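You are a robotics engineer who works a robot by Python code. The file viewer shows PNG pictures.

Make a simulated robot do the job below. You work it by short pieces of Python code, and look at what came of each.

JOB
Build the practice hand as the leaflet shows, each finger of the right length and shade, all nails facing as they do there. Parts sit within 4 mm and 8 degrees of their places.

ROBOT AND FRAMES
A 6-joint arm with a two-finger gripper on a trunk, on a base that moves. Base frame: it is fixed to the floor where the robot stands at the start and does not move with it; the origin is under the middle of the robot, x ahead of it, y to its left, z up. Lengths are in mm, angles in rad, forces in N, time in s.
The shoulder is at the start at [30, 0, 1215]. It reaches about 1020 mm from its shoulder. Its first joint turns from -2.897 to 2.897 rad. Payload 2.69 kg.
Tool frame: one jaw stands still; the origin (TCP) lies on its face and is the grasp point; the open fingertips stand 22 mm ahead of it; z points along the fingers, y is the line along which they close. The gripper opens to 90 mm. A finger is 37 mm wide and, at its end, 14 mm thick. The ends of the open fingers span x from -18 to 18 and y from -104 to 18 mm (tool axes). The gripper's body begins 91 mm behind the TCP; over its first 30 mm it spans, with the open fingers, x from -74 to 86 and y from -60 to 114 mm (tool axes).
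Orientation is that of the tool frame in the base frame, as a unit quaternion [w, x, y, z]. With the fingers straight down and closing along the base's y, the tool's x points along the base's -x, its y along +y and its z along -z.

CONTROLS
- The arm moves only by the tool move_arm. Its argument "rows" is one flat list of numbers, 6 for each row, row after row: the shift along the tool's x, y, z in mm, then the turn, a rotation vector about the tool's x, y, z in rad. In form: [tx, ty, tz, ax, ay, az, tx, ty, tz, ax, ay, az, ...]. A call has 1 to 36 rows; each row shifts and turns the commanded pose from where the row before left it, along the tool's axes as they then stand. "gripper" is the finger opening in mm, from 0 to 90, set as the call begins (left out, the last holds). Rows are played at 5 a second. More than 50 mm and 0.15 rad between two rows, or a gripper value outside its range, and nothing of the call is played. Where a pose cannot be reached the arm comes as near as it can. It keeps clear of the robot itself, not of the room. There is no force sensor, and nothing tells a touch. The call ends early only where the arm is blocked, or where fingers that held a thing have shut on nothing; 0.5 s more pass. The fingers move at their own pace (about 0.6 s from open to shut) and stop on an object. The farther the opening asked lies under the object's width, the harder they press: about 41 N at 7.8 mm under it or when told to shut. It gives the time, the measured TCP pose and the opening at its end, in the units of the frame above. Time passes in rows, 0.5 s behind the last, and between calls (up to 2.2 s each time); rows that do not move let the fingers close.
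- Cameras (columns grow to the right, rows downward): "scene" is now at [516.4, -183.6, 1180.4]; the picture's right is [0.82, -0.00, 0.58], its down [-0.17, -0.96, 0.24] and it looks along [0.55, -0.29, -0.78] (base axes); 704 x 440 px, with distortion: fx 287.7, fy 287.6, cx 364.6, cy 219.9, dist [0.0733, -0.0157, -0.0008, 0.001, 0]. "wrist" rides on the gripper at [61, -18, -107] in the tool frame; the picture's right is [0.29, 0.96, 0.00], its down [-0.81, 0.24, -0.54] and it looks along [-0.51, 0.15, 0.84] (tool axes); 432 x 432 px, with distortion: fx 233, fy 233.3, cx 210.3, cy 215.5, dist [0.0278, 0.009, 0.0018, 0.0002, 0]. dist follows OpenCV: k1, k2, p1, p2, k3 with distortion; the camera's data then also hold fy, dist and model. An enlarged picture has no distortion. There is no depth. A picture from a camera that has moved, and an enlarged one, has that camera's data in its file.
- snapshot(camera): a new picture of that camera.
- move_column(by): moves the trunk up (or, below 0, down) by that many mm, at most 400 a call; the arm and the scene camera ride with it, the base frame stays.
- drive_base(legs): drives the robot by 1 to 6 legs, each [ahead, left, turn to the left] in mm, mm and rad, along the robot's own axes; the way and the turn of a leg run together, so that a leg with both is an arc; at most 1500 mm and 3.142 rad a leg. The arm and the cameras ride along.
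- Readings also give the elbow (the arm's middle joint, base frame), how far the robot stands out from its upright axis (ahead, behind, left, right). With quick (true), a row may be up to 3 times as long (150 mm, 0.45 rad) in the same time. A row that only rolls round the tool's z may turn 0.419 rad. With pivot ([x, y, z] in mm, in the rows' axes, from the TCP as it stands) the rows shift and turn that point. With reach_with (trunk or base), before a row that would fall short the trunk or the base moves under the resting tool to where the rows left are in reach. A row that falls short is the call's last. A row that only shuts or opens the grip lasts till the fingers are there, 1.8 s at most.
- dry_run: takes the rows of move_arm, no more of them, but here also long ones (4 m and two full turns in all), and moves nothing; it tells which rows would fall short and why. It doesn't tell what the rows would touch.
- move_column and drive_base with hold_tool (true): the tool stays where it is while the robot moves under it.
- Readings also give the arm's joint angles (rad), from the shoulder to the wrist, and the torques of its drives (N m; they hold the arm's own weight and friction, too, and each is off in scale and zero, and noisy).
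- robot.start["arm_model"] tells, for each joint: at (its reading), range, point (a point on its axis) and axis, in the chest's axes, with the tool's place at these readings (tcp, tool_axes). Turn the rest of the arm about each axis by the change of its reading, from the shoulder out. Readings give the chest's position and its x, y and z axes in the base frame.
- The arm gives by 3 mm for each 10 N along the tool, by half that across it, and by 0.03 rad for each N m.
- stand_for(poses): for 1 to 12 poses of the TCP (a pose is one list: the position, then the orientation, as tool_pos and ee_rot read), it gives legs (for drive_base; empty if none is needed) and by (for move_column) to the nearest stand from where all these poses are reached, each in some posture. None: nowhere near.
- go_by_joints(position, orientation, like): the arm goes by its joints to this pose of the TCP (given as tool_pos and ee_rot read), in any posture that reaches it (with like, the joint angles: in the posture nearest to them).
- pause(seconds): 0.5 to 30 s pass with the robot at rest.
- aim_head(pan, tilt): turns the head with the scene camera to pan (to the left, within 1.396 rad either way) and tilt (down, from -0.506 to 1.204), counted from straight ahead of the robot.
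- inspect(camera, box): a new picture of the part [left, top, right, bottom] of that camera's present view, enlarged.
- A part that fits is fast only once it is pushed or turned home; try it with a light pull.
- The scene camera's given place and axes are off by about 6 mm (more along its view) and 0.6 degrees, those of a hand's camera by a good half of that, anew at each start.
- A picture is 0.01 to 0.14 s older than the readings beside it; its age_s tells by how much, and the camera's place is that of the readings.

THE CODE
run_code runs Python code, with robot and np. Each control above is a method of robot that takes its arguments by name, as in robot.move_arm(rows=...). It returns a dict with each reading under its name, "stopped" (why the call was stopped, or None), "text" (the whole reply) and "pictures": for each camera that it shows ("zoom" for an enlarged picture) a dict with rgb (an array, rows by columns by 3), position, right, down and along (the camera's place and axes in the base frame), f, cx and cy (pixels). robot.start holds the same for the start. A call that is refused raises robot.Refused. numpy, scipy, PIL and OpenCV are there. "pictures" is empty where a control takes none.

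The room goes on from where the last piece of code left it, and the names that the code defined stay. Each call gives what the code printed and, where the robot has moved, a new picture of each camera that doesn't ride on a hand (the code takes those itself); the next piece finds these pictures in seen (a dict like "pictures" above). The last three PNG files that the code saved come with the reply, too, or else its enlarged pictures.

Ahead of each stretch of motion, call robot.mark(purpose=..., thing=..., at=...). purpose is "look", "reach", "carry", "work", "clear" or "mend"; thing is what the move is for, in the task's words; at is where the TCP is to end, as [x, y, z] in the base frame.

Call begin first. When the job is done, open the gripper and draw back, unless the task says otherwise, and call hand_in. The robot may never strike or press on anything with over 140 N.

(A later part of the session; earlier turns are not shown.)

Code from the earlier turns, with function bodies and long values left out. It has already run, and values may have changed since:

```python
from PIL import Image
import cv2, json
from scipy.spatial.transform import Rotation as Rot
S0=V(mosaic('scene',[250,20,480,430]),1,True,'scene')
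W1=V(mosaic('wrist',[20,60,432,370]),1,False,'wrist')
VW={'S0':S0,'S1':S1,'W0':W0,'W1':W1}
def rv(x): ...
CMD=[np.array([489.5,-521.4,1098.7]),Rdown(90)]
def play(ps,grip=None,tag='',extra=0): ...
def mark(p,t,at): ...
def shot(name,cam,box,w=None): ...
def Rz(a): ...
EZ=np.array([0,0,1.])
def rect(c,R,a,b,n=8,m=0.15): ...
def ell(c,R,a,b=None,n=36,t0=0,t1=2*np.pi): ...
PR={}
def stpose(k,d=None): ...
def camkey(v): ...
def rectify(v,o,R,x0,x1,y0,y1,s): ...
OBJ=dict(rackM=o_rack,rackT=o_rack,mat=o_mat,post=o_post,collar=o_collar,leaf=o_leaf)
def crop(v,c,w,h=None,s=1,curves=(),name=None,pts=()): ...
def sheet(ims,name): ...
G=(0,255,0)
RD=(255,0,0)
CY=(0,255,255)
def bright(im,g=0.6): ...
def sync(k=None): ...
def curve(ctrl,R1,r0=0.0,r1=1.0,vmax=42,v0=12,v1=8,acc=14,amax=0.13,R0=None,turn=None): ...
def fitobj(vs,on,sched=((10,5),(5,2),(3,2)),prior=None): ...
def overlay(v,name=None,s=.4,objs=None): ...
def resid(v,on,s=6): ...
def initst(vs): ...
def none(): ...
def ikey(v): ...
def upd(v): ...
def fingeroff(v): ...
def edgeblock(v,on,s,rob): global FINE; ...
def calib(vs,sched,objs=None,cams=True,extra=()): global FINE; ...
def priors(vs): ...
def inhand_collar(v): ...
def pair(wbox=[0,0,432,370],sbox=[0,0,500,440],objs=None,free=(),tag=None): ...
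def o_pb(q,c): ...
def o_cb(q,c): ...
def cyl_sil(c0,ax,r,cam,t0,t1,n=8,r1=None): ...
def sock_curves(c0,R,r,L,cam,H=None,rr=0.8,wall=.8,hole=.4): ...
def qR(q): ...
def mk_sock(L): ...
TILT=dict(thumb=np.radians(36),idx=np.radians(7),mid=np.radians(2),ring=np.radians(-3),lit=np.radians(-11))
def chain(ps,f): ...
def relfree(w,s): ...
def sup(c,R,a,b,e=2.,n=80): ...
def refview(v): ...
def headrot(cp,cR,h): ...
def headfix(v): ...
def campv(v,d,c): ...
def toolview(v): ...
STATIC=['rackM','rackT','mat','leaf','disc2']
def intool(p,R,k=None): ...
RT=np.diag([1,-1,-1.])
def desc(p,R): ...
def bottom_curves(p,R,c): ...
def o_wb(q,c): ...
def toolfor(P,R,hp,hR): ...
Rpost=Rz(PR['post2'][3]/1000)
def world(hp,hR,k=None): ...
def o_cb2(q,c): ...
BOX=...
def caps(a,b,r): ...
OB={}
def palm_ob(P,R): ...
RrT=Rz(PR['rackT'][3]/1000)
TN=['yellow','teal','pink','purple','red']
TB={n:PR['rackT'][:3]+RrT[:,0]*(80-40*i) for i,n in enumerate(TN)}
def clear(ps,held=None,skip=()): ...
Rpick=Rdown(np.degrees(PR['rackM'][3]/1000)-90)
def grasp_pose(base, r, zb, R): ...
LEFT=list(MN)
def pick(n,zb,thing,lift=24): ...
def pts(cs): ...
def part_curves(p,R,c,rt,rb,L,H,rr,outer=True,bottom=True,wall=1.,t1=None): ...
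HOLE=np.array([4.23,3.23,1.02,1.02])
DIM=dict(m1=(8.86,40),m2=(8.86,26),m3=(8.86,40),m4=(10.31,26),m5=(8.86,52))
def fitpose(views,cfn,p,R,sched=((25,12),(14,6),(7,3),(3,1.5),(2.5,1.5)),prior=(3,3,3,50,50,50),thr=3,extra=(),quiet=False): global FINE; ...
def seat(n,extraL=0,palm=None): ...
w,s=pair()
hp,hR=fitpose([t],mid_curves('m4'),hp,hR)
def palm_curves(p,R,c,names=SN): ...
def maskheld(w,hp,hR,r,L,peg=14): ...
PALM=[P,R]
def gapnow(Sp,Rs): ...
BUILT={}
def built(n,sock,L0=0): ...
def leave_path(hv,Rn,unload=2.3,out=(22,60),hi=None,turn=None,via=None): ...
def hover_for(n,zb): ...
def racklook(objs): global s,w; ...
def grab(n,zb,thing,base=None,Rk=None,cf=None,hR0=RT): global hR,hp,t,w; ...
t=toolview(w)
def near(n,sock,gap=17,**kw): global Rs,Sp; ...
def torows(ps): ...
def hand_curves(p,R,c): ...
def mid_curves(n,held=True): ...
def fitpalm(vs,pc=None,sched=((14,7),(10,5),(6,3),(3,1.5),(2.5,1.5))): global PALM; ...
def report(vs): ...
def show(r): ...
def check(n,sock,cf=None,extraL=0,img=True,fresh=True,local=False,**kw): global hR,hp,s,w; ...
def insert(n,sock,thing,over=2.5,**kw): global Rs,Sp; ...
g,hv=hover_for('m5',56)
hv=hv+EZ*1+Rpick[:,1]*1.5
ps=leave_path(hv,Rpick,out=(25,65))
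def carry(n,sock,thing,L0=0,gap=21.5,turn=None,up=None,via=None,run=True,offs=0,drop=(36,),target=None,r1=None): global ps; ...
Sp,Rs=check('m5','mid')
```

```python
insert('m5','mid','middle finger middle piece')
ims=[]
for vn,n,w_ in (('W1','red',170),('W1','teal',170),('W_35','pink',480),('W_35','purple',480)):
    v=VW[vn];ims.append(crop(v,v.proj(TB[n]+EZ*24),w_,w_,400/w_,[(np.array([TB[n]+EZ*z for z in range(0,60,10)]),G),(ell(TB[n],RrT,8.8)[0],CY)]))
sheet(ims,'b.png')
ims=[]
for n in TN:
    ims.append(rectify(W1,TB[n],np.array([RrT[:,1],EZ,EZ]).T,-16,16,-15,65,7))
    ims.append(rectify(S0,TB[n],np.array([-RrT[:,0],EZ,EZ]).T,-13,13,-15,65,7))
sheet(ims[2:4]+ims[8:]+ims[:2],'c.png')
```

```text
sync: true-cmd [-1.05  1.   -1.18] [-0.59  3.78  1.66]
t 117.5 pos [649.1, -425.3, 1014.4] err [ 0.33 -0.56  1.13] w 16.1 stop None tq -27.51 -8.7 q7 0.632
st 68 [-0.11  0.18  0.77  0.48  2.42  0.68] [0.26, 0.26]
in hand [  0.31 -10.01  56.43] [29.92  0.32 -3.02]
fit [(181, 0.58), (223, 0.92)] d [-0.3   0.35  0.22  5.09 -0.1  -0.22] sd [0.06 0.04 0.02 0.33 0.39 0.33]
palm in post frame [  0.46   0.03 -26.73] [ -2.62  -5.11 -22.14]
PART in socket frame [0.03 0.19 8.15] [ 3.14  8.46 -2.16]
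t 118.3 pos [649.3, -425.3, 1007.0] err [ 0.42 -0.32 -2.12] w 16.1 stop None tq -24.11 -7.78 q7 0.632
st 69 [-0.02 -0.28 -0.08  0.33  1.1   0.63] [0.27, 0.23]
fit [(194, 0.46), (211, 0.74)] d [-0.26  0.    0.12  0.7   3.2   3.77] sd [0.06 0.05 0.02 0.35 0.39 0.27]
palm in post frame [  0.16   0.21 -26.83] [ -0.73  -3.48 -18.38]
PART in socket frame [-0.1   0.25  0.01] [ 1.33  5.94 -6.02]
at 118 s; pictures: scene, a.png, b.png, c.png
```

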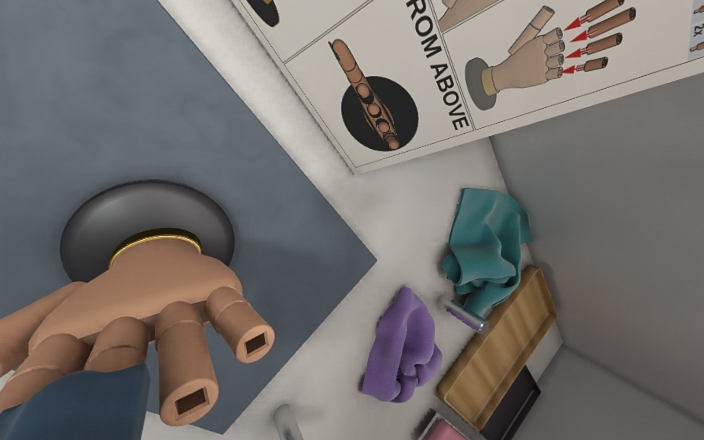

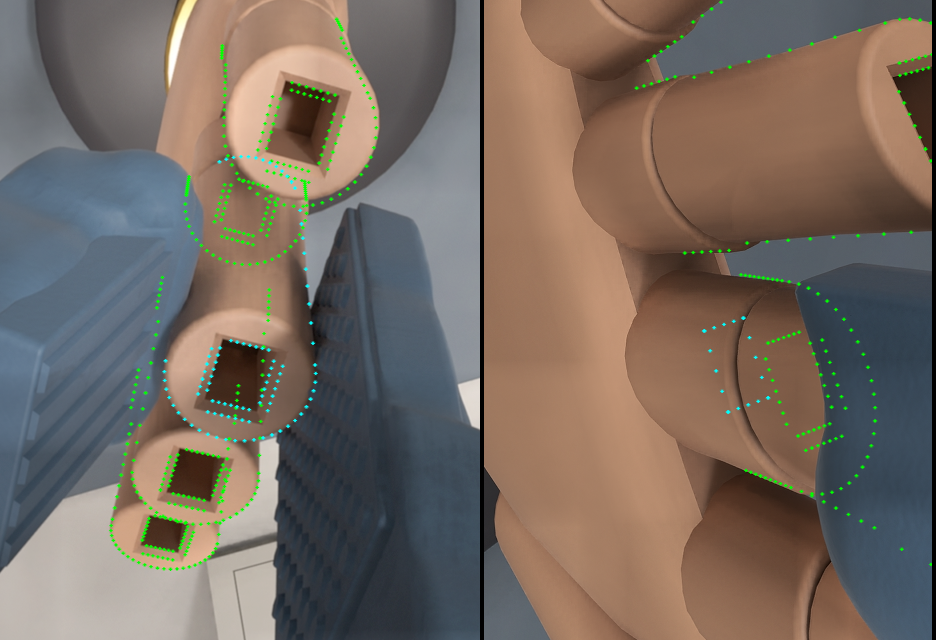

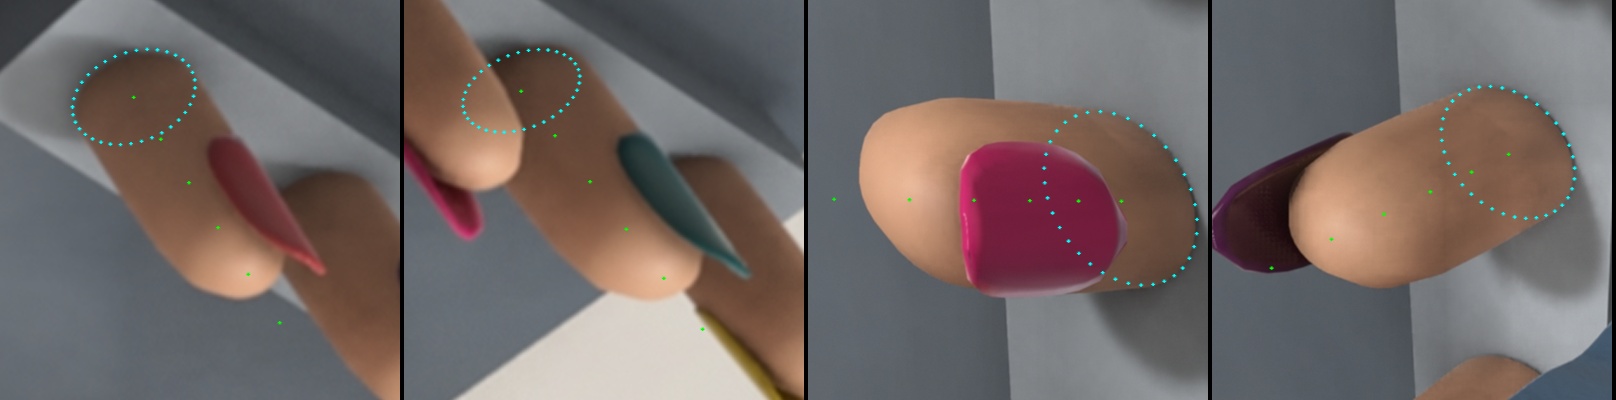

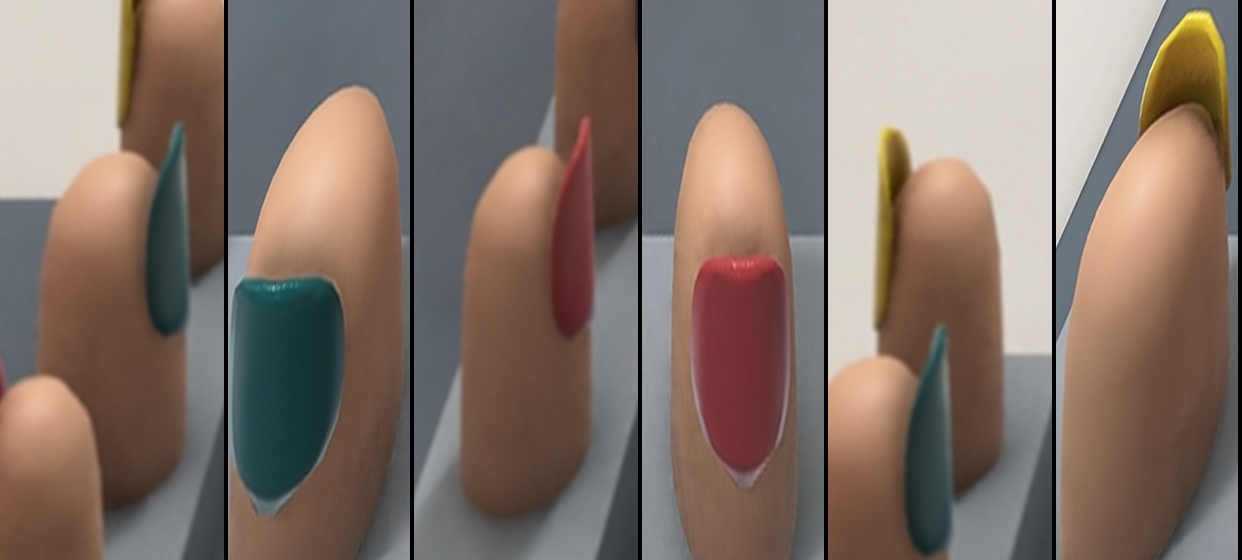

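```python
NAIL=dict(yellow=-1,teal=1,pink=-1,purple=1,red=1)   # along the rack's +y (toward the robot)
def tipR(n): return RrT@Rz(0 if NAIL[n]>0 else np.pi)
def nail_pts(p,R,r):
    o=[]
    for z,wd in ((18,0),(21,.62),(26,.85),(36,.85),(43,.7),(48.5,.15)):
        for a in np.linspace(-1,1,5): o.append([a*wd*r,r+1.2-3.8*(a*wd)**2-(1.2 if z>40 else 0),z]);o.append([a*wd*r,r-1.5-3.8*(a*wd)**2,z])
    return p+np.array(o)@R.T
def tip_model(p,R,c,r,prof,sg=.7):
    zs=np.r_[prof[0],prof[1:5]];rs=np.r_[1,prof[5:9]]*r
    d=R.T@(c-p);D=np.hypot(d[0],d[1]);h=d[2];a0=np.arctan2(d[1],d[0])
    th=np.linspace(1.62,2*np.pi-1.62,44);sl=(rs[None]-D*np.cos(th)[:,None])/(h-zs[None]);i=sl.argmax(1)
    er=np.c_[np.cos(th+a0),np.sin(th+a0),0*th];X=er*rs[i][:,None]+EZ*zs[i][:,None];T=np.cross(EZ,er)
    Xc,Tc=cyl_sil(np.zeros(3),EZ,r,d,2,19,10)
    Xb,Tb=ell(np.zeros(3),np.eye(3),r-.15,n=48);dd=d-Xb;good=(dd*Xb/r).sum(1)/np.linalg.norm(dd,axis=1)>.12
    X=np.vstack([X,Xc,Xb]);T=np.vstack([T,Tc,Tb]);S=np.r_[np.full(44,sg),np.full(20,sg*1.5),np.where(good,sg,99)]
    e3=(EZ*22-d)/np.linalg.norm(EZ*22-d);e1=np.cross(e3,[-np.sin(a0),np.cos(a0),0]);e1/=np.linalg.norm(e1);e2=np.cross(e3,e1)
    pj=lambda Y:np.c_[(Y-d)@e1,(Y-d)@e2]/((Y-d)@e3)[:,None]*1000
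    hull=cv2.convexHull(pj(nail_pts(np.zeros(3),np.eye(3),r)).astype(np.float32))
    S=np.where([cv2.pointPolygonTest(hull,(float(u),float(v)),False)>0 for u,v in pj(X)],99,S)
    return [(p+X@R.T,T@R.T,'e',S)]
TV=[VW[k] for k in ('S0','W0','W1','W_25','W_35','W_43','W_52','W_58','W_64','S_43','S_52','S_58')]
PROF={};TBASE={}
for n in TN:
    r=10.31 if n=='teal' else 8.86
    OBJ['x']=lambda q,c,n=n:tip_model(q[:3],tipR(n),c,q[3],q[4:])
    PR['x']=np.r_[TB[n],r,22,33,37.5,40.5,42,.92,.75,.45,.15]
    fitobj(TV,'x',((9,4),(6,3),(4,2),(3,1.5),(2,1.5)),prior=[1,1,.03,.3,1,.5,.5,.5,1,.2,.2,.2,.1]);print(n,RrT.T@(PR['x'][:3]-TB[n]),PR['x'][3:],[round(float(np.median(np.abs(v.meas['x'][2](PR['st%d'%v.k],PR[camkey(v)],PR['x'])*v.meas['x'][3]))),1) for v in TV if 'x' in v.meas])
    PROF[n]=PR['x'][3:].copy();TBASE[n]=PR['x'][:3].copy()
ims=[]
for vn,n,w_ in (('S0','teal',220),('W_43','teal',520),('W_35','pink',480),('W_43','yellow',480)):
    v=VW[vn];ims.append(crop(v,v.proj(TB[n]+EZ*24),w_,w_,400/w_,[(pts(tip_model(TBASE[n],tipR(n),v.p,PROF[n][0],PROF[n][1:])),G),(np.array([TBASE[n]+tipR(n)@[0,PROF[n][0]+.3,z] for z in range(18,50,3)]),CY)]))
sheet(ims,'b.png')
```

```text
yellow [-0.07 -0.01 -0.  ] [ 8.89 17.49 34.96 37.47 39.57 41.41  0.81  0.65  0.51  0.2 ] [0.4, 0.4, 0.3, 0.6, 0.2]
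teal [-0.01 -0.05 -0.08] [10.37 17.12 34.74 37.34 40.01 42.    0.82  0.67  0.45  0.15] [0.2, 0.3, 0.5, 0.8, 0.7, 0.5]
pink [ 0.01 -0.04 -0.05] [ 8.9  19.44 35.13 39.04 40.32 42.    0.81  0.55  0.41  0.15] [0.4, 0.3, 0.3, 0.6, 0.4, 0.8, 0.3, 0.5]
purple [ 0.06 -0.04 -0.07] [ 8.87 17.45 34.69 37.58 40.07 42.    0.82  0.65  0.46  0.15] [0.2, 0.1, 0.7, 0.6, 0.7, 0.8, 0.5, 0.3, 0.5]
red [ 0.1  -0.02 -0.05] [ 8.87 18.43 32.88 35.36 39.8  42.    0.85  0.8   0.49  0.15] [0.3, 0.2, 0.2, 0.7, 0.8, 1.1, 0.6, 0.4, 0.4, 0.5]
at 118 s; pictures: b.png
```

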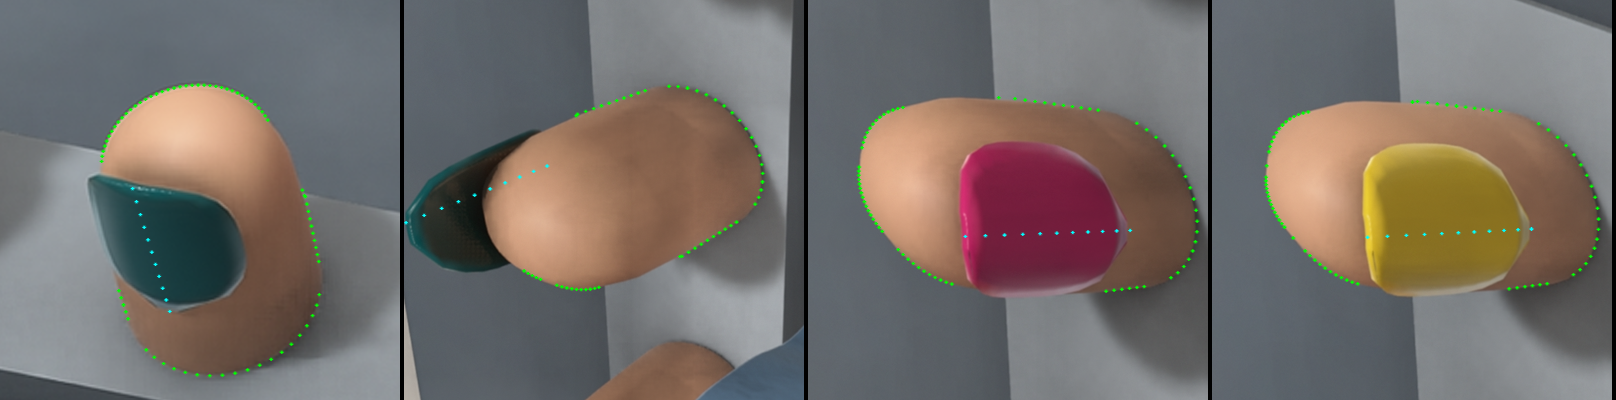

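```python
built('m5','mid')
for n in TN: DIM[n]=(10.33 if n=='teal' else 8.87,42)
ZT=31.9
def Rtip(n): return tipR(n)@RT
def tip_hover(n):
    Rk=Rtip(n);g=grasp_pose(TBASE[n],DIM[n][0],ZT,Rk);return g,g+EZ*30+Rk[:,1]*4.5,Rk
BOX[2]=((-19,19),(-48,-16),(-10,28));BOX[3]=((-24,24),(-78,-27),(-86,-10))
g,hv,Rk=tip_hover('teal')
ps=leave_path(hv,Rk,out=(25,62));clear(ps[4:])
mark('clear','middle finger middle piece',ps[4][0])
mark('reach','thumb tip with the teal nail',g)
play(ps,grip=36,tag='hover teal')
racklook([])
sheet([overlay(w,s=.25),crop(s,s.proj(PALM[0]+EZ*60),1500,2400,.225)],'a.png')
```

```text
14 rows; clearances {'bm3': (6.1, 0, 2), 'bm1': (5.6, 0, 2), 'bm5': (-2.9, 0, 2), 'yellow': (11.1, 13, 2), 'teal': (-8.6, 13, 2), 'pink': (11.0, 13, 2)}
t 123.1 pos [689.3, -131.7, 879.8] err [-1.91 -0.77  1.91] w 36.1 stop None tq -30.41 -7.91 q7 2.063
st 70 [ 0.63  0.53  0.61  0.2   1.83 -0.74] [0.21, 0.2]
true-cmd [-1.22 -0.32  1.29]
at 123 s; pictures: scene, a.png
```

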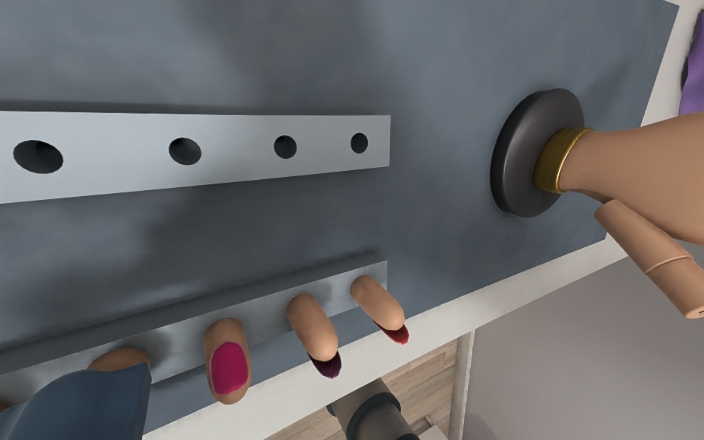

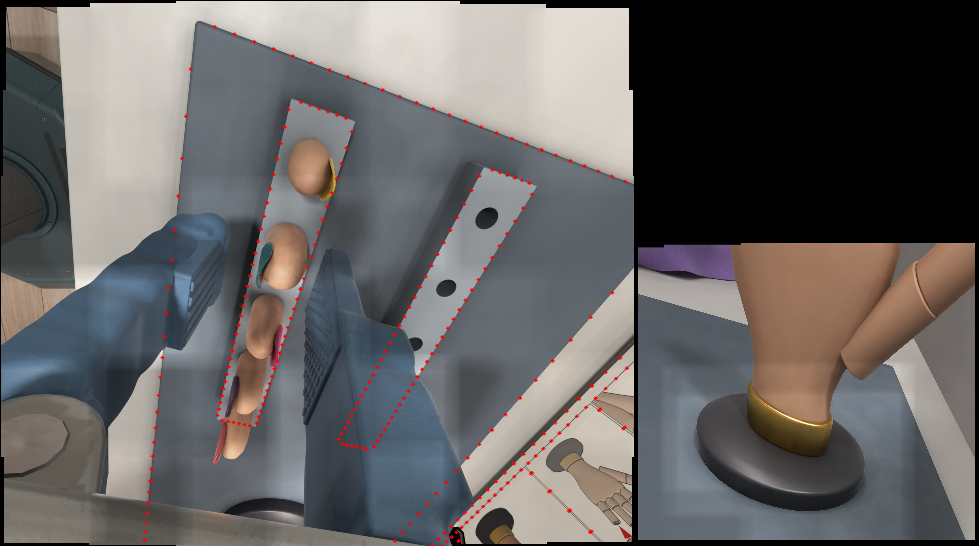

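```python
def tip_curves(n,held=True):
    def f(p,R,c):
        o=tip_model(p,R,c,PROF[n][0],PROF[n][1:])
        if held: o=[(X,T,k,np.where((X[:,1]<p[1]-DIM[n][0]*.68)&(X[:,2]>8),99,sg)) for X,T,k,sg in o]
        return o
    return f
def grabtip(n,thing):
    global hp,hR,w,s,t
    whov=w;sync();g,hv,Rk=tip_hover(n)
    mark('reach',thing,g)
    play(curve([g+Rk[:,1]*2.8+EZ*7,g+Rk[:,1]*.7],Rk,v0=8,v1=4,vmax=14,r1=.6),tag='at '+n)
    w,s=pair([60,0,432,330],[0,60,440,440],objs=STATIC[:4]);w0=w
    a,b=intool(TBASE[n],tipR(n));print('before',*desc(a,b))
    OBJ['x']=lambda q,c:tip_model(q[:3],tipR(n),c,q[3],q[4:]);PR['x']=np.r_[TBASE[n],PROF[n]];PR['x'][4]=19
    fitobj([w,whov],'x',((7,3),(4,2),(3,1.5),(2,1.5)),prior=[.05,.1,.01,.03,.01,1,1,.5,.5,.1,.1,.1,.1]);print(PR['x'][:3]-TBASE[n],PR['x'][3:]);PROF[n]=PR['x'][3:].copy()
    r=play([],grip=0,extra=2,tag='grip '+n)
    assert r['width']>12
    w=shot('Wa','wrist',[140,130,262,262]);upd(w);t=toolview(w);t.mask=None
    hp,hR=fitpose([t],tip_curves(n),np.array([a[0],-DIM[n][0]-.1,a[2]-.2]),rv([.015,0,0])@b,((16,8),(9,4),(5,2),(3,1.5),(2.5,1.5)),prior=(2,2,.15,40,40,1));print('held',*desc(hp,hR))
    t0=toolview(w0);nl=lambda p,R:np.array([p+R@[0,DIM[n][0]+.3,z] for z in range(18,50,3)])
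    sheet([bright(crop(t0,t0.proj([0,-9,15]),480,560,1.1,[(pts(tip_curves(n,False)(a,b,t.p)),G),(nl(a,b),CY)]),.8),bright(crop(t,t.proj([0,-9,15]),480,560,1.1,[(pts(tip_curves(n)(hp,hR,t.p)),G),(nl(hp,hR),CY)]),.8)],'b.png')
grabtip('teal','thumb tip with the teal nail')
```

```text
sync: true-cmd [-1.22 -0.32  1.29] [-5.8  -3.51 -0.22]
t 124.1 pos [686.8, -128.4, 852.9] err [ 0.53 -0.31 -1.19] w 36.1 stop None tq -31.81 -8.05 q7 2.059
st 71 [ 0.08 -0.68 -1.17 -0.64 -0.71 -0.92] [0.23, 0.32]
before [  0.23 -10.65  31.94] [-1.52  3.62  1.64]
[-0.12 -0.03  0.  ] [10.4  19.   34.75 36.76 40.01 42.    0.82  0.69  0.45  0.15]
t 125.0 pos [686.5, -128.4, 852.5] err [ 0.45 -0.6  -0.79] w 17.7 stop None tq -31.66 -7.89 q7 2.061
fit [(57, 0.25)] d [-0.17  0.26  0.   22.63 10.24  0.  ] sd [0.06 0.05 0.14 1.69 2.16 1.  ]
held [  0.06 -10.17  31.74] [36.11 13.82  1.64]
at 125 s; pictures: scene, b.png
```

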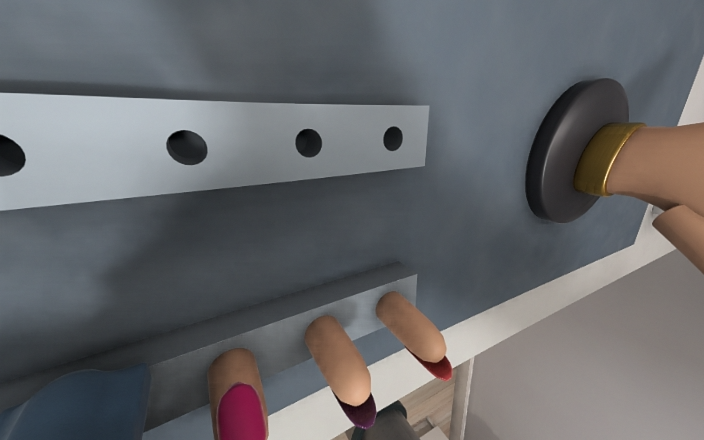

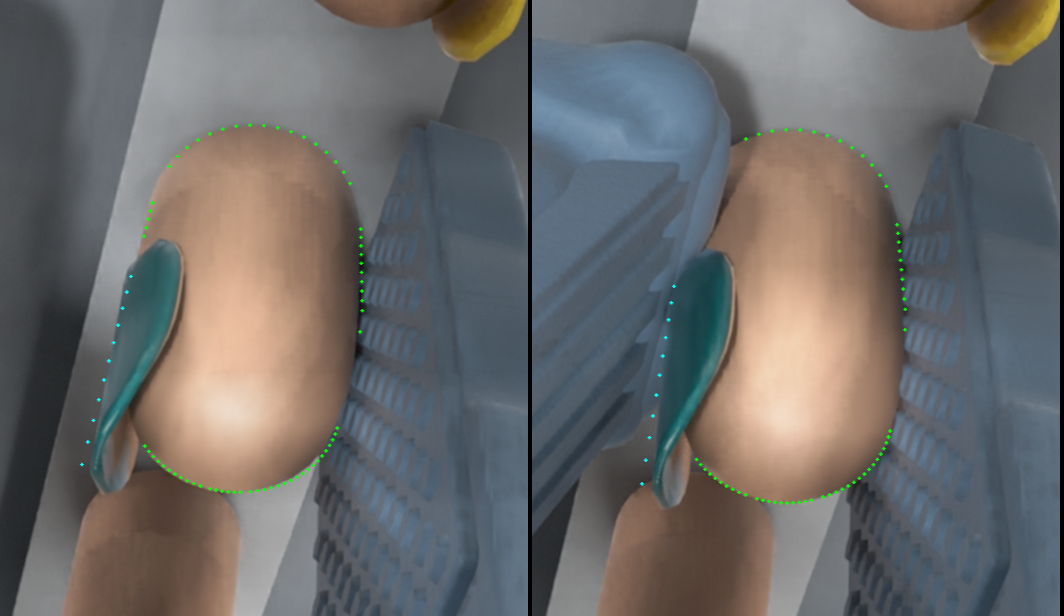

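```python
MID={v[0]:k for k,v in BUILT.items()}
def fitmid(sock,vs,quiet=False):
    m=MID[sock];S0_,R0_=seat(sock);r,L=DIM[m]
    cf=lambda p,R,c:part_curves(p,R,c,r,r,L,HOLE,.8,bottom=False,wall=1.5)
    p,R=fitpose(vs,cf,S0_,R0_,((12,6),(7,3),(4,2),(3,1.5),(2.5,1.5)),prior=(.2,.2,.06,12,12,20),quiet=quiet)
    return p+R[:,2]*L,R,(lambda c:cf(p,R,c))
def checkt(n,sock,img=True,fresh=True,hand=True,local=True):
    global hp,hR,w,s
    if fresh: w,s=pair([90,20,432,340],[0,60,440,440])
    t=toolview(w);t.mask=None;cf=tip_curves(n)
    if hand: hp,hR=fitpose([t],cf,hp,hR,((12,6),(8,4),(5,2),(3,1.5),(2.5,1.5)),prior=(1,1,.03,30,30,.5),quiet=True);print('in hand',*desc(hp,hR))
    for v in (w,s): maskheld(v,hp,hR,DIM[n][0],38)
    fitpalm([w,s])
    if local: Sp,Rs,mc=fitmid(sock,[w,s])
    else: Sp,Rs=seat(sock,DIM[MID[sock]][1]);mc=lambda c:hand_curves(*PALM,c)
    Hp,HR=world(hp,hR);print('PART in socket frame',Rs.T@(Hp-Sp),Rot.from_matrix(Rs.T@HR).as_rotvec()*1000)
    if img:
        X=pts(cf(hp,hR,t.p));tp,tR=stpose(w.k);pg=rect(Hp-HR[:,2]*13,HR,4,3,4,0)[0]
        sheet([bright(crop(w,t.proj([0,-9,25]),440,640,1,[(pts(mc(w.p)),G),(X@tR.T+tp,CY),(pg[[0,12,13,14]],RD)]),.8),crop(s,s.proj(Sp)+[-150,-100],700,1000,.64,[(pts(mc(s.p)),G),(pg,CY)])],'a.png')
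    return Sp,Rs
def insertt(n,sock,thing,over=2.5):
    global Sp,Rs
    sync();ax=Rs[:,2];h,Rh=toolfor(Sp,Rs,hp,hR);g0=gapnow(Sp,Rs)[2]
    mark('work',thing,h)
    gs=([g0-(g0-16.5)*.5] if g0>20.5 else [])+[min(16.5,g0-1),14.2,11.5,8.5]
    play([(h+ax*x,Rh) for x in gs],tag=n+' started')
    h0=hp.copy()
    Sp,Rs=checkt(n,sock,local=False)
    assert gapnow(Sp,Rs)[2]<10.5 and np.abs(hp-h0).max()<.7 and np.abs(gapnow(Sp,Rs)[:2]).max()<1.6,'not entering'
    g0=gapnow(Sp,Rs)[2]
    play(curve([CMD[0]-ax*(g0+over)],Rh,vmax=5,v0=4,v1=2.5,acc=3),tag=n+' home')
    Sp,Rs=checkt(n,sock,hand=False,local=False)
carry('teal','thumb','thumb tip with the teal nail',L0=26,gap=27,offs=Rpost@np.array([.5,.8,0]),drop=(45,))
Sp,Rs=checkt('teal','thumb')
```

```text
18 rows; clearances {'yellow': (11.5, 0, 1), 'pink': (11.5, 0, 1), 'bm4': (8.4, 17, 6)}
every row is in reach
t 129.9 pos [591.7, -348.1, 980.6] err [-1.03  1.8   2.86] w 17.7 stop None tq -23.28 -6.06 q7 2.618
st 73 [-2.52  1.56  1.27  1.26  0.53  1.23] [0.39, 0.25]
in hand [ -0.23 -10.07  31.74] [33.04  9.32  1.7 ]
fit [(142, 0.45), (378, 1.03)] d [ 0.27 -0.35  0.2  -8.49 -2.16  5.83] sd [0.06 0.05 0.01 0.39 0.44 0.43]
palm in post frame [ -0.44   0.02 -26.75] [  1.04   5.95 -12.55]
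fit [(14, 0.5), (37, 0.52)] d [-0.18  0.13  0.08  1.8  10.81  2.69] sd [0.12 0.05 0.04 3.48 5.52 7.86]
PART in socket frame [ 0.22 -0.19 27.29] [-7.27 -6.07 -8.17]
at 130 s; pictures: scene, a.png
```

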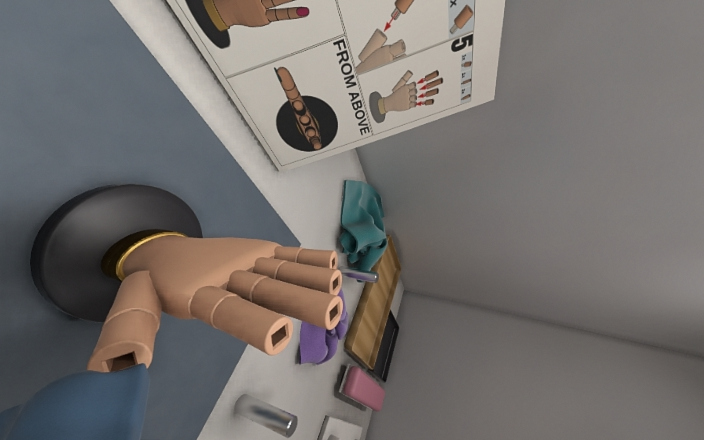

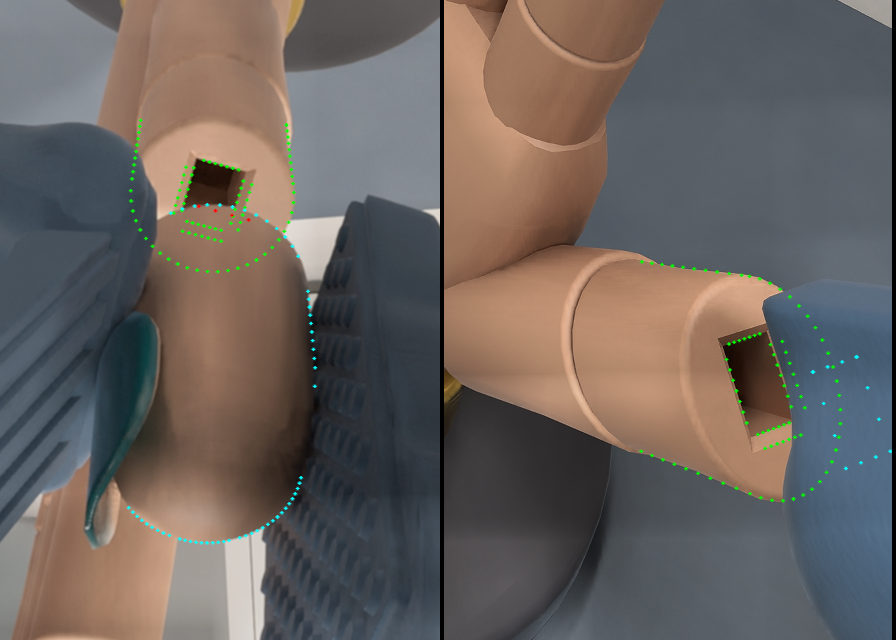

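```python
insertt('teal','thumb','thumb tip with the teal nail')
```

```text
sync: true-cmd [0.45 0.87 0.14] [-1.88  9.35 -3.85]
t 131.1 pos [598.4, -356.7, 968.2] err [-3.13  1.    0.3 ] w 17.7 stop None tq -24.11 -5.91 q7 2.648
st 74 [-2.77  1.07 -0.94  0.4  -1.91  0.91] [0.38, 0.25]
in hand [ -0.19 -10.1   31.74] [33.74 10.78  1.68]
fit [(174, 0.54), (329, 0.65)] d [ 0.26 -0.41 -0.   -0.16 -1.03  1.67] sd [0.06 0.05 0.01 0.39 0.42 0.46]
palm in post frame [ -0.48   0.07 -26.95] [  0.28   2.75 -10.88]
PART in socket frame [-0.32  0.2   9.36] [ 7.66 -4.58  3.01]
t 132.2 pos [600.7, -360.7, 958.9] err [-1.39  0.46 -1.38] w 17.7 stop None tq -22.63 -5.77 q7 2.667
st 75 [-1.5   0.48  0.09  2.83  0.11  1.38] [0.34, 0.22]
fit [(144, 0.37), (320, 0.64)] d [ 0.25 -0.5  -0.06 -6.03 -1.26  4.03] sd [0.06 0.05 0.01 0.39 0.42 0.49]
palm in post frame [ -0.55   0.13 -27.01] [ 2.58  3.94 -6.86]
PART in socket frame [-0.3   0.09 -0.65] [ 8.01 -4.71 -1.2 ]
at 132 s; pictures: scene, a.png
```

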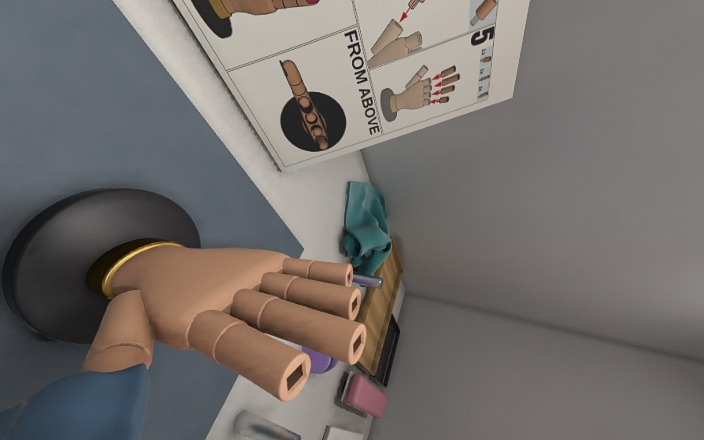

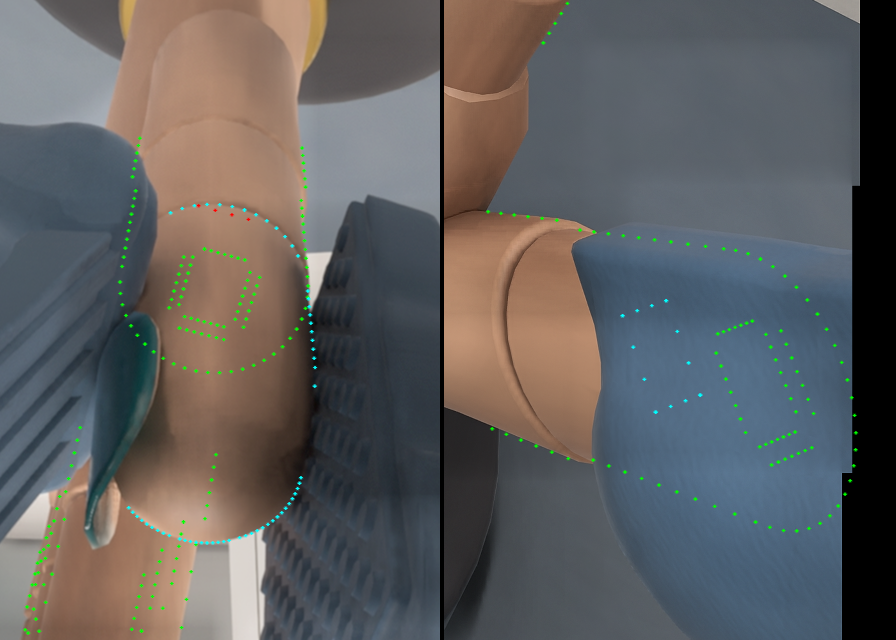

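```python
def builtt(n,sock):
    L0=DIM[MID[sock]][1];Sp,Rs=seat(sock,L0);BUILT[n]=(sock,L0);r=DIM[n][0]
    OB['b'+n]=np.vstack([caps(Sp+Rs[:,2]*5,Sp+Rs[:,2]*(42-r),r),caps(Sp+Rs@[0,r-3,22],Sp+Rs@[0,r-3,45],3.5)])
builtt('teal','thumb')
g,hv,Rk=tip_hover('red')
ps=leave_path(hv,Rk,unload=2.0,out=(28,72));clear(ps[5:]);d=robot.dry_run(rows=torows(ps))['text'];print(d);assert d.startswith('every')
Sp,Rs=seat('thumb',26);print(np.array([Rs.T@(p+R@[0,-10,28.7]-Sp) for p,R in ps[:9]]))
```

```text
12 rows; clearances {'bm4': (20.5, 0, 2), 'bteal': (-9.7, 0, 2), 'purple': (11.1, 11, 2), 'red': (-7.1, 11, 2)}
every row is in reach
[[  0.36  -0.66   2.15]
 [  0.37  -2.64   2.9 ]
 [  0.38  -3.25   6.22]
 [  0.43  -2.83  22.16]
 [  0.52  -2.07  50.83]
 [  4.23 -15.92  73.67]
 [  9.35 -37.27  79.12]
 [ 14.15 -55.98  81.14]
 [ 19.54 -73.41  81.42]]
at 132 s; pictures: scene
```

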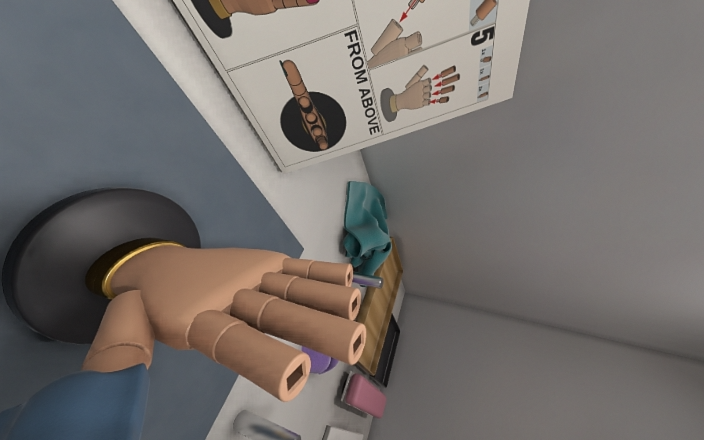

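```python
c=chain(ps,lambda:[clear([(g,Rk)],skip=['red'])])[-1];assert min(v[0] for v in c.values())>8
mark('clear','thumb tip with the teal nail',ps[4][0])
mark('reach','index fingertip with the red nail',g)
play(ps,grip=35,tag='hover red')
racklook([]);Sred=s
crop(s,s.proj(PALM[0]+EZ*60),1500,2400,.225,name='c.png')
grabtip('red','index fingertip with the red nail')
carry('red','idx','index fingertip with the red nail',L0=40,gap=24,offs=Rpost@np.array([.5,.6,0]),drop=(45,12))
Sp,Rs=checkt('red','idx')
```

```text
1 rows; clearances {'purple': (10.2, 0, 1)}
t 136.4 pos [656.1, -245.4, 880.7] err [-0.46  1.65  1.03] w 34.3 stop None tq -28.61 -7.46 q7 1.878
st 76 [-1.1  -1.17  0.23 -0.73 -2.39  0.09] [0.12, 0.52]
true-cmd [-1.9   0.93  0.8 ]
sync: true-cmd [-1.9   0.93  0.8 ] [-8.1   0.82  1.76]
t 137.4 pos [650.7, -241.6, 851.1] err [ 1.62 -0.81  0.63] w 34.3 stop None tq -30.16 -7.16 q7 1.88
st 77 [ 0.02 -1.51  0.33 -0.29 -3.63 -0.28] [0.17, 0.12]
before [-0.2  -8.84 31.62] [-2.04  0.06 -2.13]
[-0.09 -0.08  0.  ] [ 8.87 19.   32.67 35.11 39.79 42.    0.86  0.81  0.47  0.15]
t 138.1 pos [649.8, -240.5, 850.9] err [ 2.42 -1.99  0.83] w 14.5 stop None tq -29.16 -7.36 q7 1.88
fit [(53, 0.38)] d [-0.29  0.05  0.16 36.78 -2.53  0.  ] sd [0.06 0.05 0.14 1.71 1.62 1.  ]
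held [-0.49 -8.92 31.58] [49.75 -2.42 -2.11]
17 rows; clearances {'purple': (10.7, 0, 1), 'bm5': (9.2, 16, 6), 'bm1': (5.8, 16, 6)}
every row is in reach
t 142.7 pos [629.2, -397.9, 1044.4] err [ 0.51  2.41 -2.21] w 14.5 stop None tq -25.45 -9.08 q7 0.709
st 79 [-0.84 -0.31 -0.15  1.87 -1.6  -0.48] [0.33, 0.25]
in hand [-0.53 -8.86 31.58] [49.01 -2.68 -2.1 ]
fit [(28, 1.22), (345, 0.73)] d [ 0.45  0.01  0.28  1.81 -2.32 -2.1 ] sd [0.06 0.05 0.04 0.36 0.51 0.43]
palm in post frame [ -0.28  -0.35 -26.67] [-1.41 -0.94 -8.95]
fit [(6, 0.59), (37, 0.35)] d [-0.17  0.36 -0.   -9.65  0.55  6.  ] sd [0.13 0.05 0.06 1.56 3.56 8.5 ]
PART in socket frame [ 1.21 -0.47 25.79] [ 0.98 -6.76 -8.21]
at 143 s; pictures: scene, c.png, b.png, a.png
```

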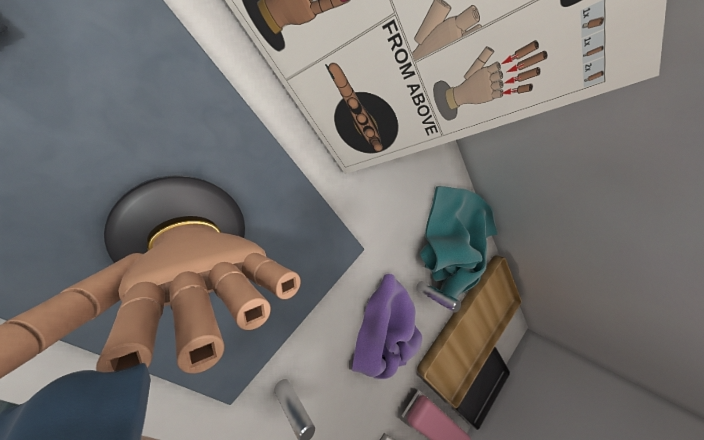

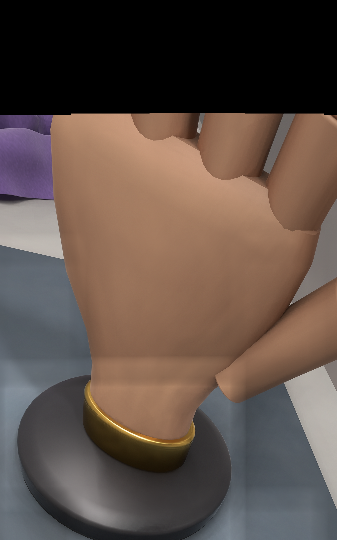

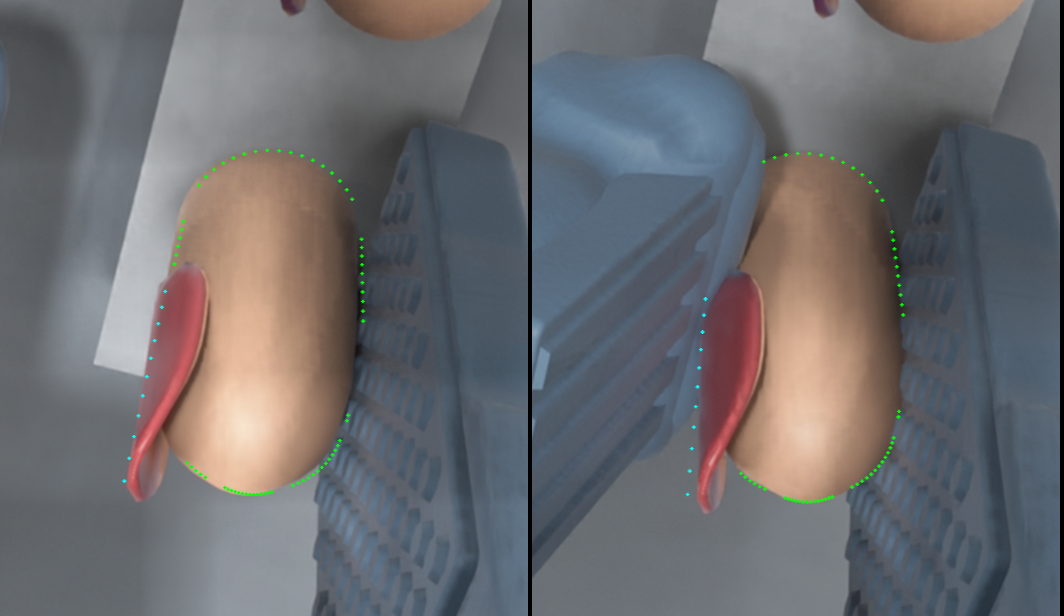

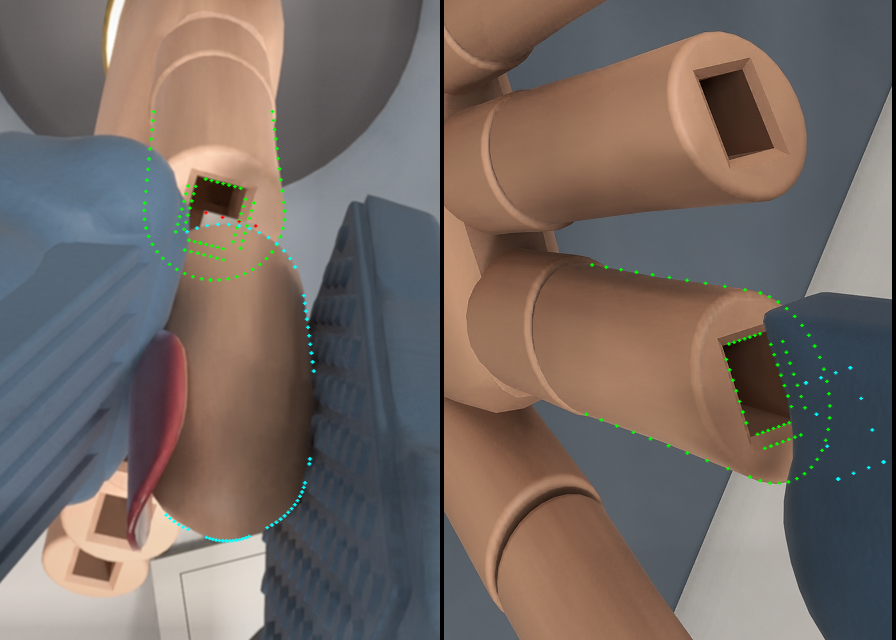

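```python
insertt('red','idx','index fingertip with the red nail')
assert gapnow(Sp,Rs)[2]<.8
Image.open('a.png').save('c.png')
builtt('red','idx')
g,hv,Rk=tip_hover('purple')
ps=leave_path(hv,Rk,unload=2.0,out=(34,84));clear(ps[5:])
print(np.array([Rs.T@(p+R@[0,0,28.7]-Sp) for p,R in ps[:8]]))
```

```text
sync: true-cmd [ 0.81  1.55 -2.14] [3.71 4.47 4.27]
t 144.1 pos [630.4, -401.2, 1026.0] err [-0.43  0.25  1.29] w 14.5 stop None tq -26.13 -8.76 q7 0.707
st 80 [ 0.08  0.78  0.35  1.42  1.25 -0.44] [0.29, 0.16]
in hand [-0.5  -8.84 31.59] [48.49 -2.2  -2.11]
fit [(24, 0.77), (329, 0.69)] d [ 0.31  0.03  0.29 -0.59 -2.83  0.68] sd [0.06 0.05 0.04 0.34 0.52 0.42]
palm in post frame [ -0.17  -0.25 -26.66] [ 0.   -1.19 -8.27]
PART in socket frame [ 0.78 -1.1   7.66] [5.13 7.11 6.63]
t 144.9 pos [631.5, -400.9, 1018.0] err [ 0.1   1.44 -0.83] w 14.5 stop None tq -22.88 -8.01 q7 0.707
st 81 [-0.44 -0.74  0.8  -0.72  0.49 -3.38] [0.36, 0.3]
fit [(54, 0.9), (336, 0.84)] d [ 0.39  0.07  0.28 -0.72 -2.69 -0.49] sd [0.06 0.04 0.03 0.31 0.45 0.39]
palm in post frame [ -0.19  -0.34 -26.67] [ 0.68 -0.44 -8.76]
PART in socket frame [ 0.2  -0.61  0.03] [3.55 7.63 6.77]
12 rows; clearances {'bm5': (17.3, 0, 2), 'bred': (-5.6, 0, 2), 'pink': (11.1, 11, 2), 'purple': (-7.1, 11, 2)}
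[[  1.09  -8.94   3.67]
 [  1.1  -10.9    4.46]
 [  1.12 -11.45   7.79]
 [  1.18 -10.72  23.86]
 [  1.29  -9.41  52.85]
 [ 12.17 -21.21  84.12]
 [ 37.16 -51.49  92.98]
 [ 62.6  -82.46  96.23]]
at 145 s; pictures: scene, a.png, c.png
```

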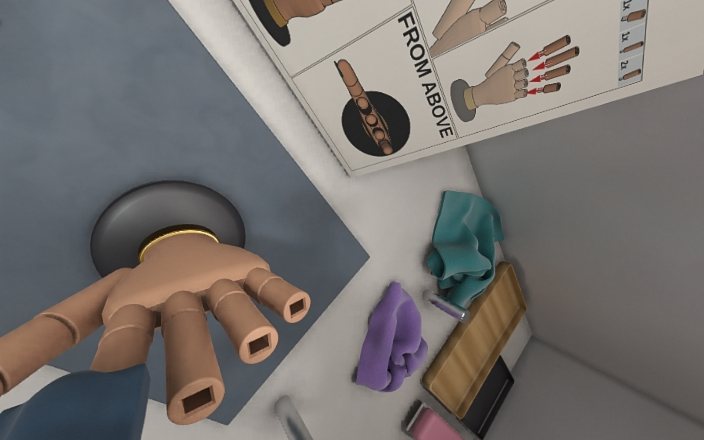

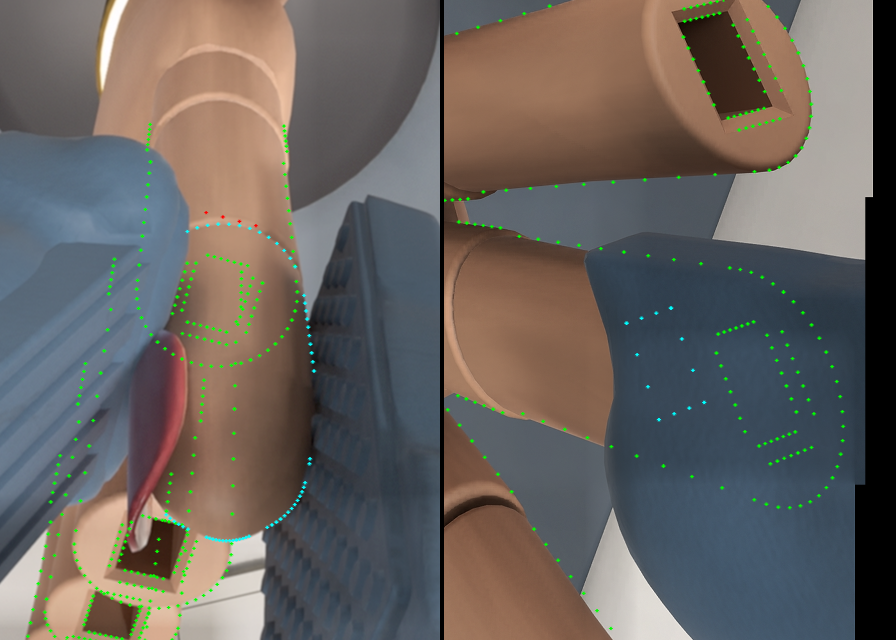

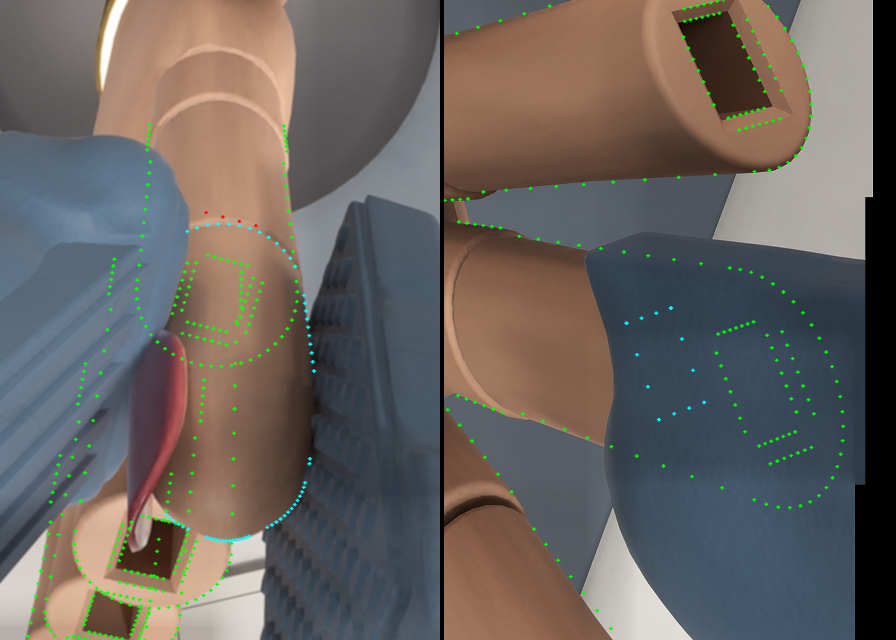

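```python
def leave_path(hv,Rn,unload=2.0,out=(34,76),hi=None,turn=None,via=None):
    Rh=CMD[1];ax=Rs[:,2];y=-Rs[:,1];c=CMD[0]+ax*unload
    ps=[(c+y*.3,Rh),(c+y*2.3+ax*.7,Rh),(c+y*3.2+ax*4,Rh)]
    def f():
        a=CMD[0]+ax*out[1];top=hv.copy();top[2]=max(a[2]-15,hv[2]+60) if hi is None else hi
        return curve([CMD[0]+ax*out[0],a]+(via or [])+[top,hv+EZ*32,hv],Rn,r0=out[1]*.75,r1=-45,v0=10,turn=turn)
    return chain(ps,f)
ps=leave_path(hv,Rk);c=clear(ps[5:])
mark('clear','index fingertip with the red nail',ps[4][0])
mark('reach','ring fingertip with the purple nail',g)
play(ps,grip=34,tag='hover purple')
racklook([]);Spur=s
grabtip('purple','ring fingertip with the purple nail')
carry('purple','ring','ring fingertip with the purple nail',L0=40,gap=23,offs=Rpost@np.array([.2,.8,0]),drop=(52,14),run=False)
Sp,Rs=seat('ring',40);print(np.array([Rs.T@(p+R@hp-Sp) for p,R in ps[-8:]]))
```

```text
12 rows; clearances {'bm1': (23.9, 0, 2), 'bm5': (15.7, 0, 2), 'bred': (-7.7, 0, 2), 'pink': (11.1, 11, 2), 'purple': (-7.1, 11, 2)}
t 148.9 pos [665.5, -206.4, 879.4] err [-0.36 -0.59  2.31] w 33.6 stop None tq -29.95 -7.63 q7 1.95
st 82 [-0.3  -0.84  0.71 -0.73  0.31 -0.9 ] [0.12, 0.31]
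true-cmd [-1.26 -0.64  1.6 ]
sync: true-cmd [-1.26 -0.64  1.6 ] [-0.73 -6.39 -0.06]
t 150.8 pos [663.1, -206.1, 852.1] err [-0.77  0.83 -0.39] w 33.6 stop None tq -29.11 -7.38 q7 1.936
st 83 [-0.11 -0.57  0.13  0.68  0.45 -2.36] [0.21, 0.2]
before [  1.27 -10.17  32.41] [ 0.56 -2.13  0.19]
[-0.16 -0.15  0.  ] [ 8.89 19.   34.85 37.49 40.02 42.    0.81  0.64  0.46  0.15]
t 151.7 pos [663.2, -204.4, 851.8] err [ 0.89  0.43 -0.09] w 14.1 stop None tq -30.48 -7.37 q7 1.937
fit [(56, 0.16)] d [-1.19  0.86  0.02  5.69  3.89  0.  ] sd [0.06 0.05 0.14 1.53 1.56 1.  ]
held [ 0.08 -8.11 32.23] [21.25  1.76  0.14]
19 rows; clearances {'pink': (10.8, 0, 1), 'bred': (20.8, 14, 6), 'bm5': (7.5, 18, 6), 'bm3': (5.3, 18, 6), 'bm2': (23.9, 18, 6)}
every row is in reach
[[106.93 -79.12  61.3 ]
 [ 77.49 -57.09  64.9 ]
 [ 48.77 -35.62  67.1 ]
 [ 24.14 -17.19  67.04]
 [  4.45  -2.42  62.54]
 [  0.19   0.8   45.46]
 [  0.19   0.8   31.48]
 [  0.19   0.8   22.99]]
at 152 s; pictures: scene, b.png
```

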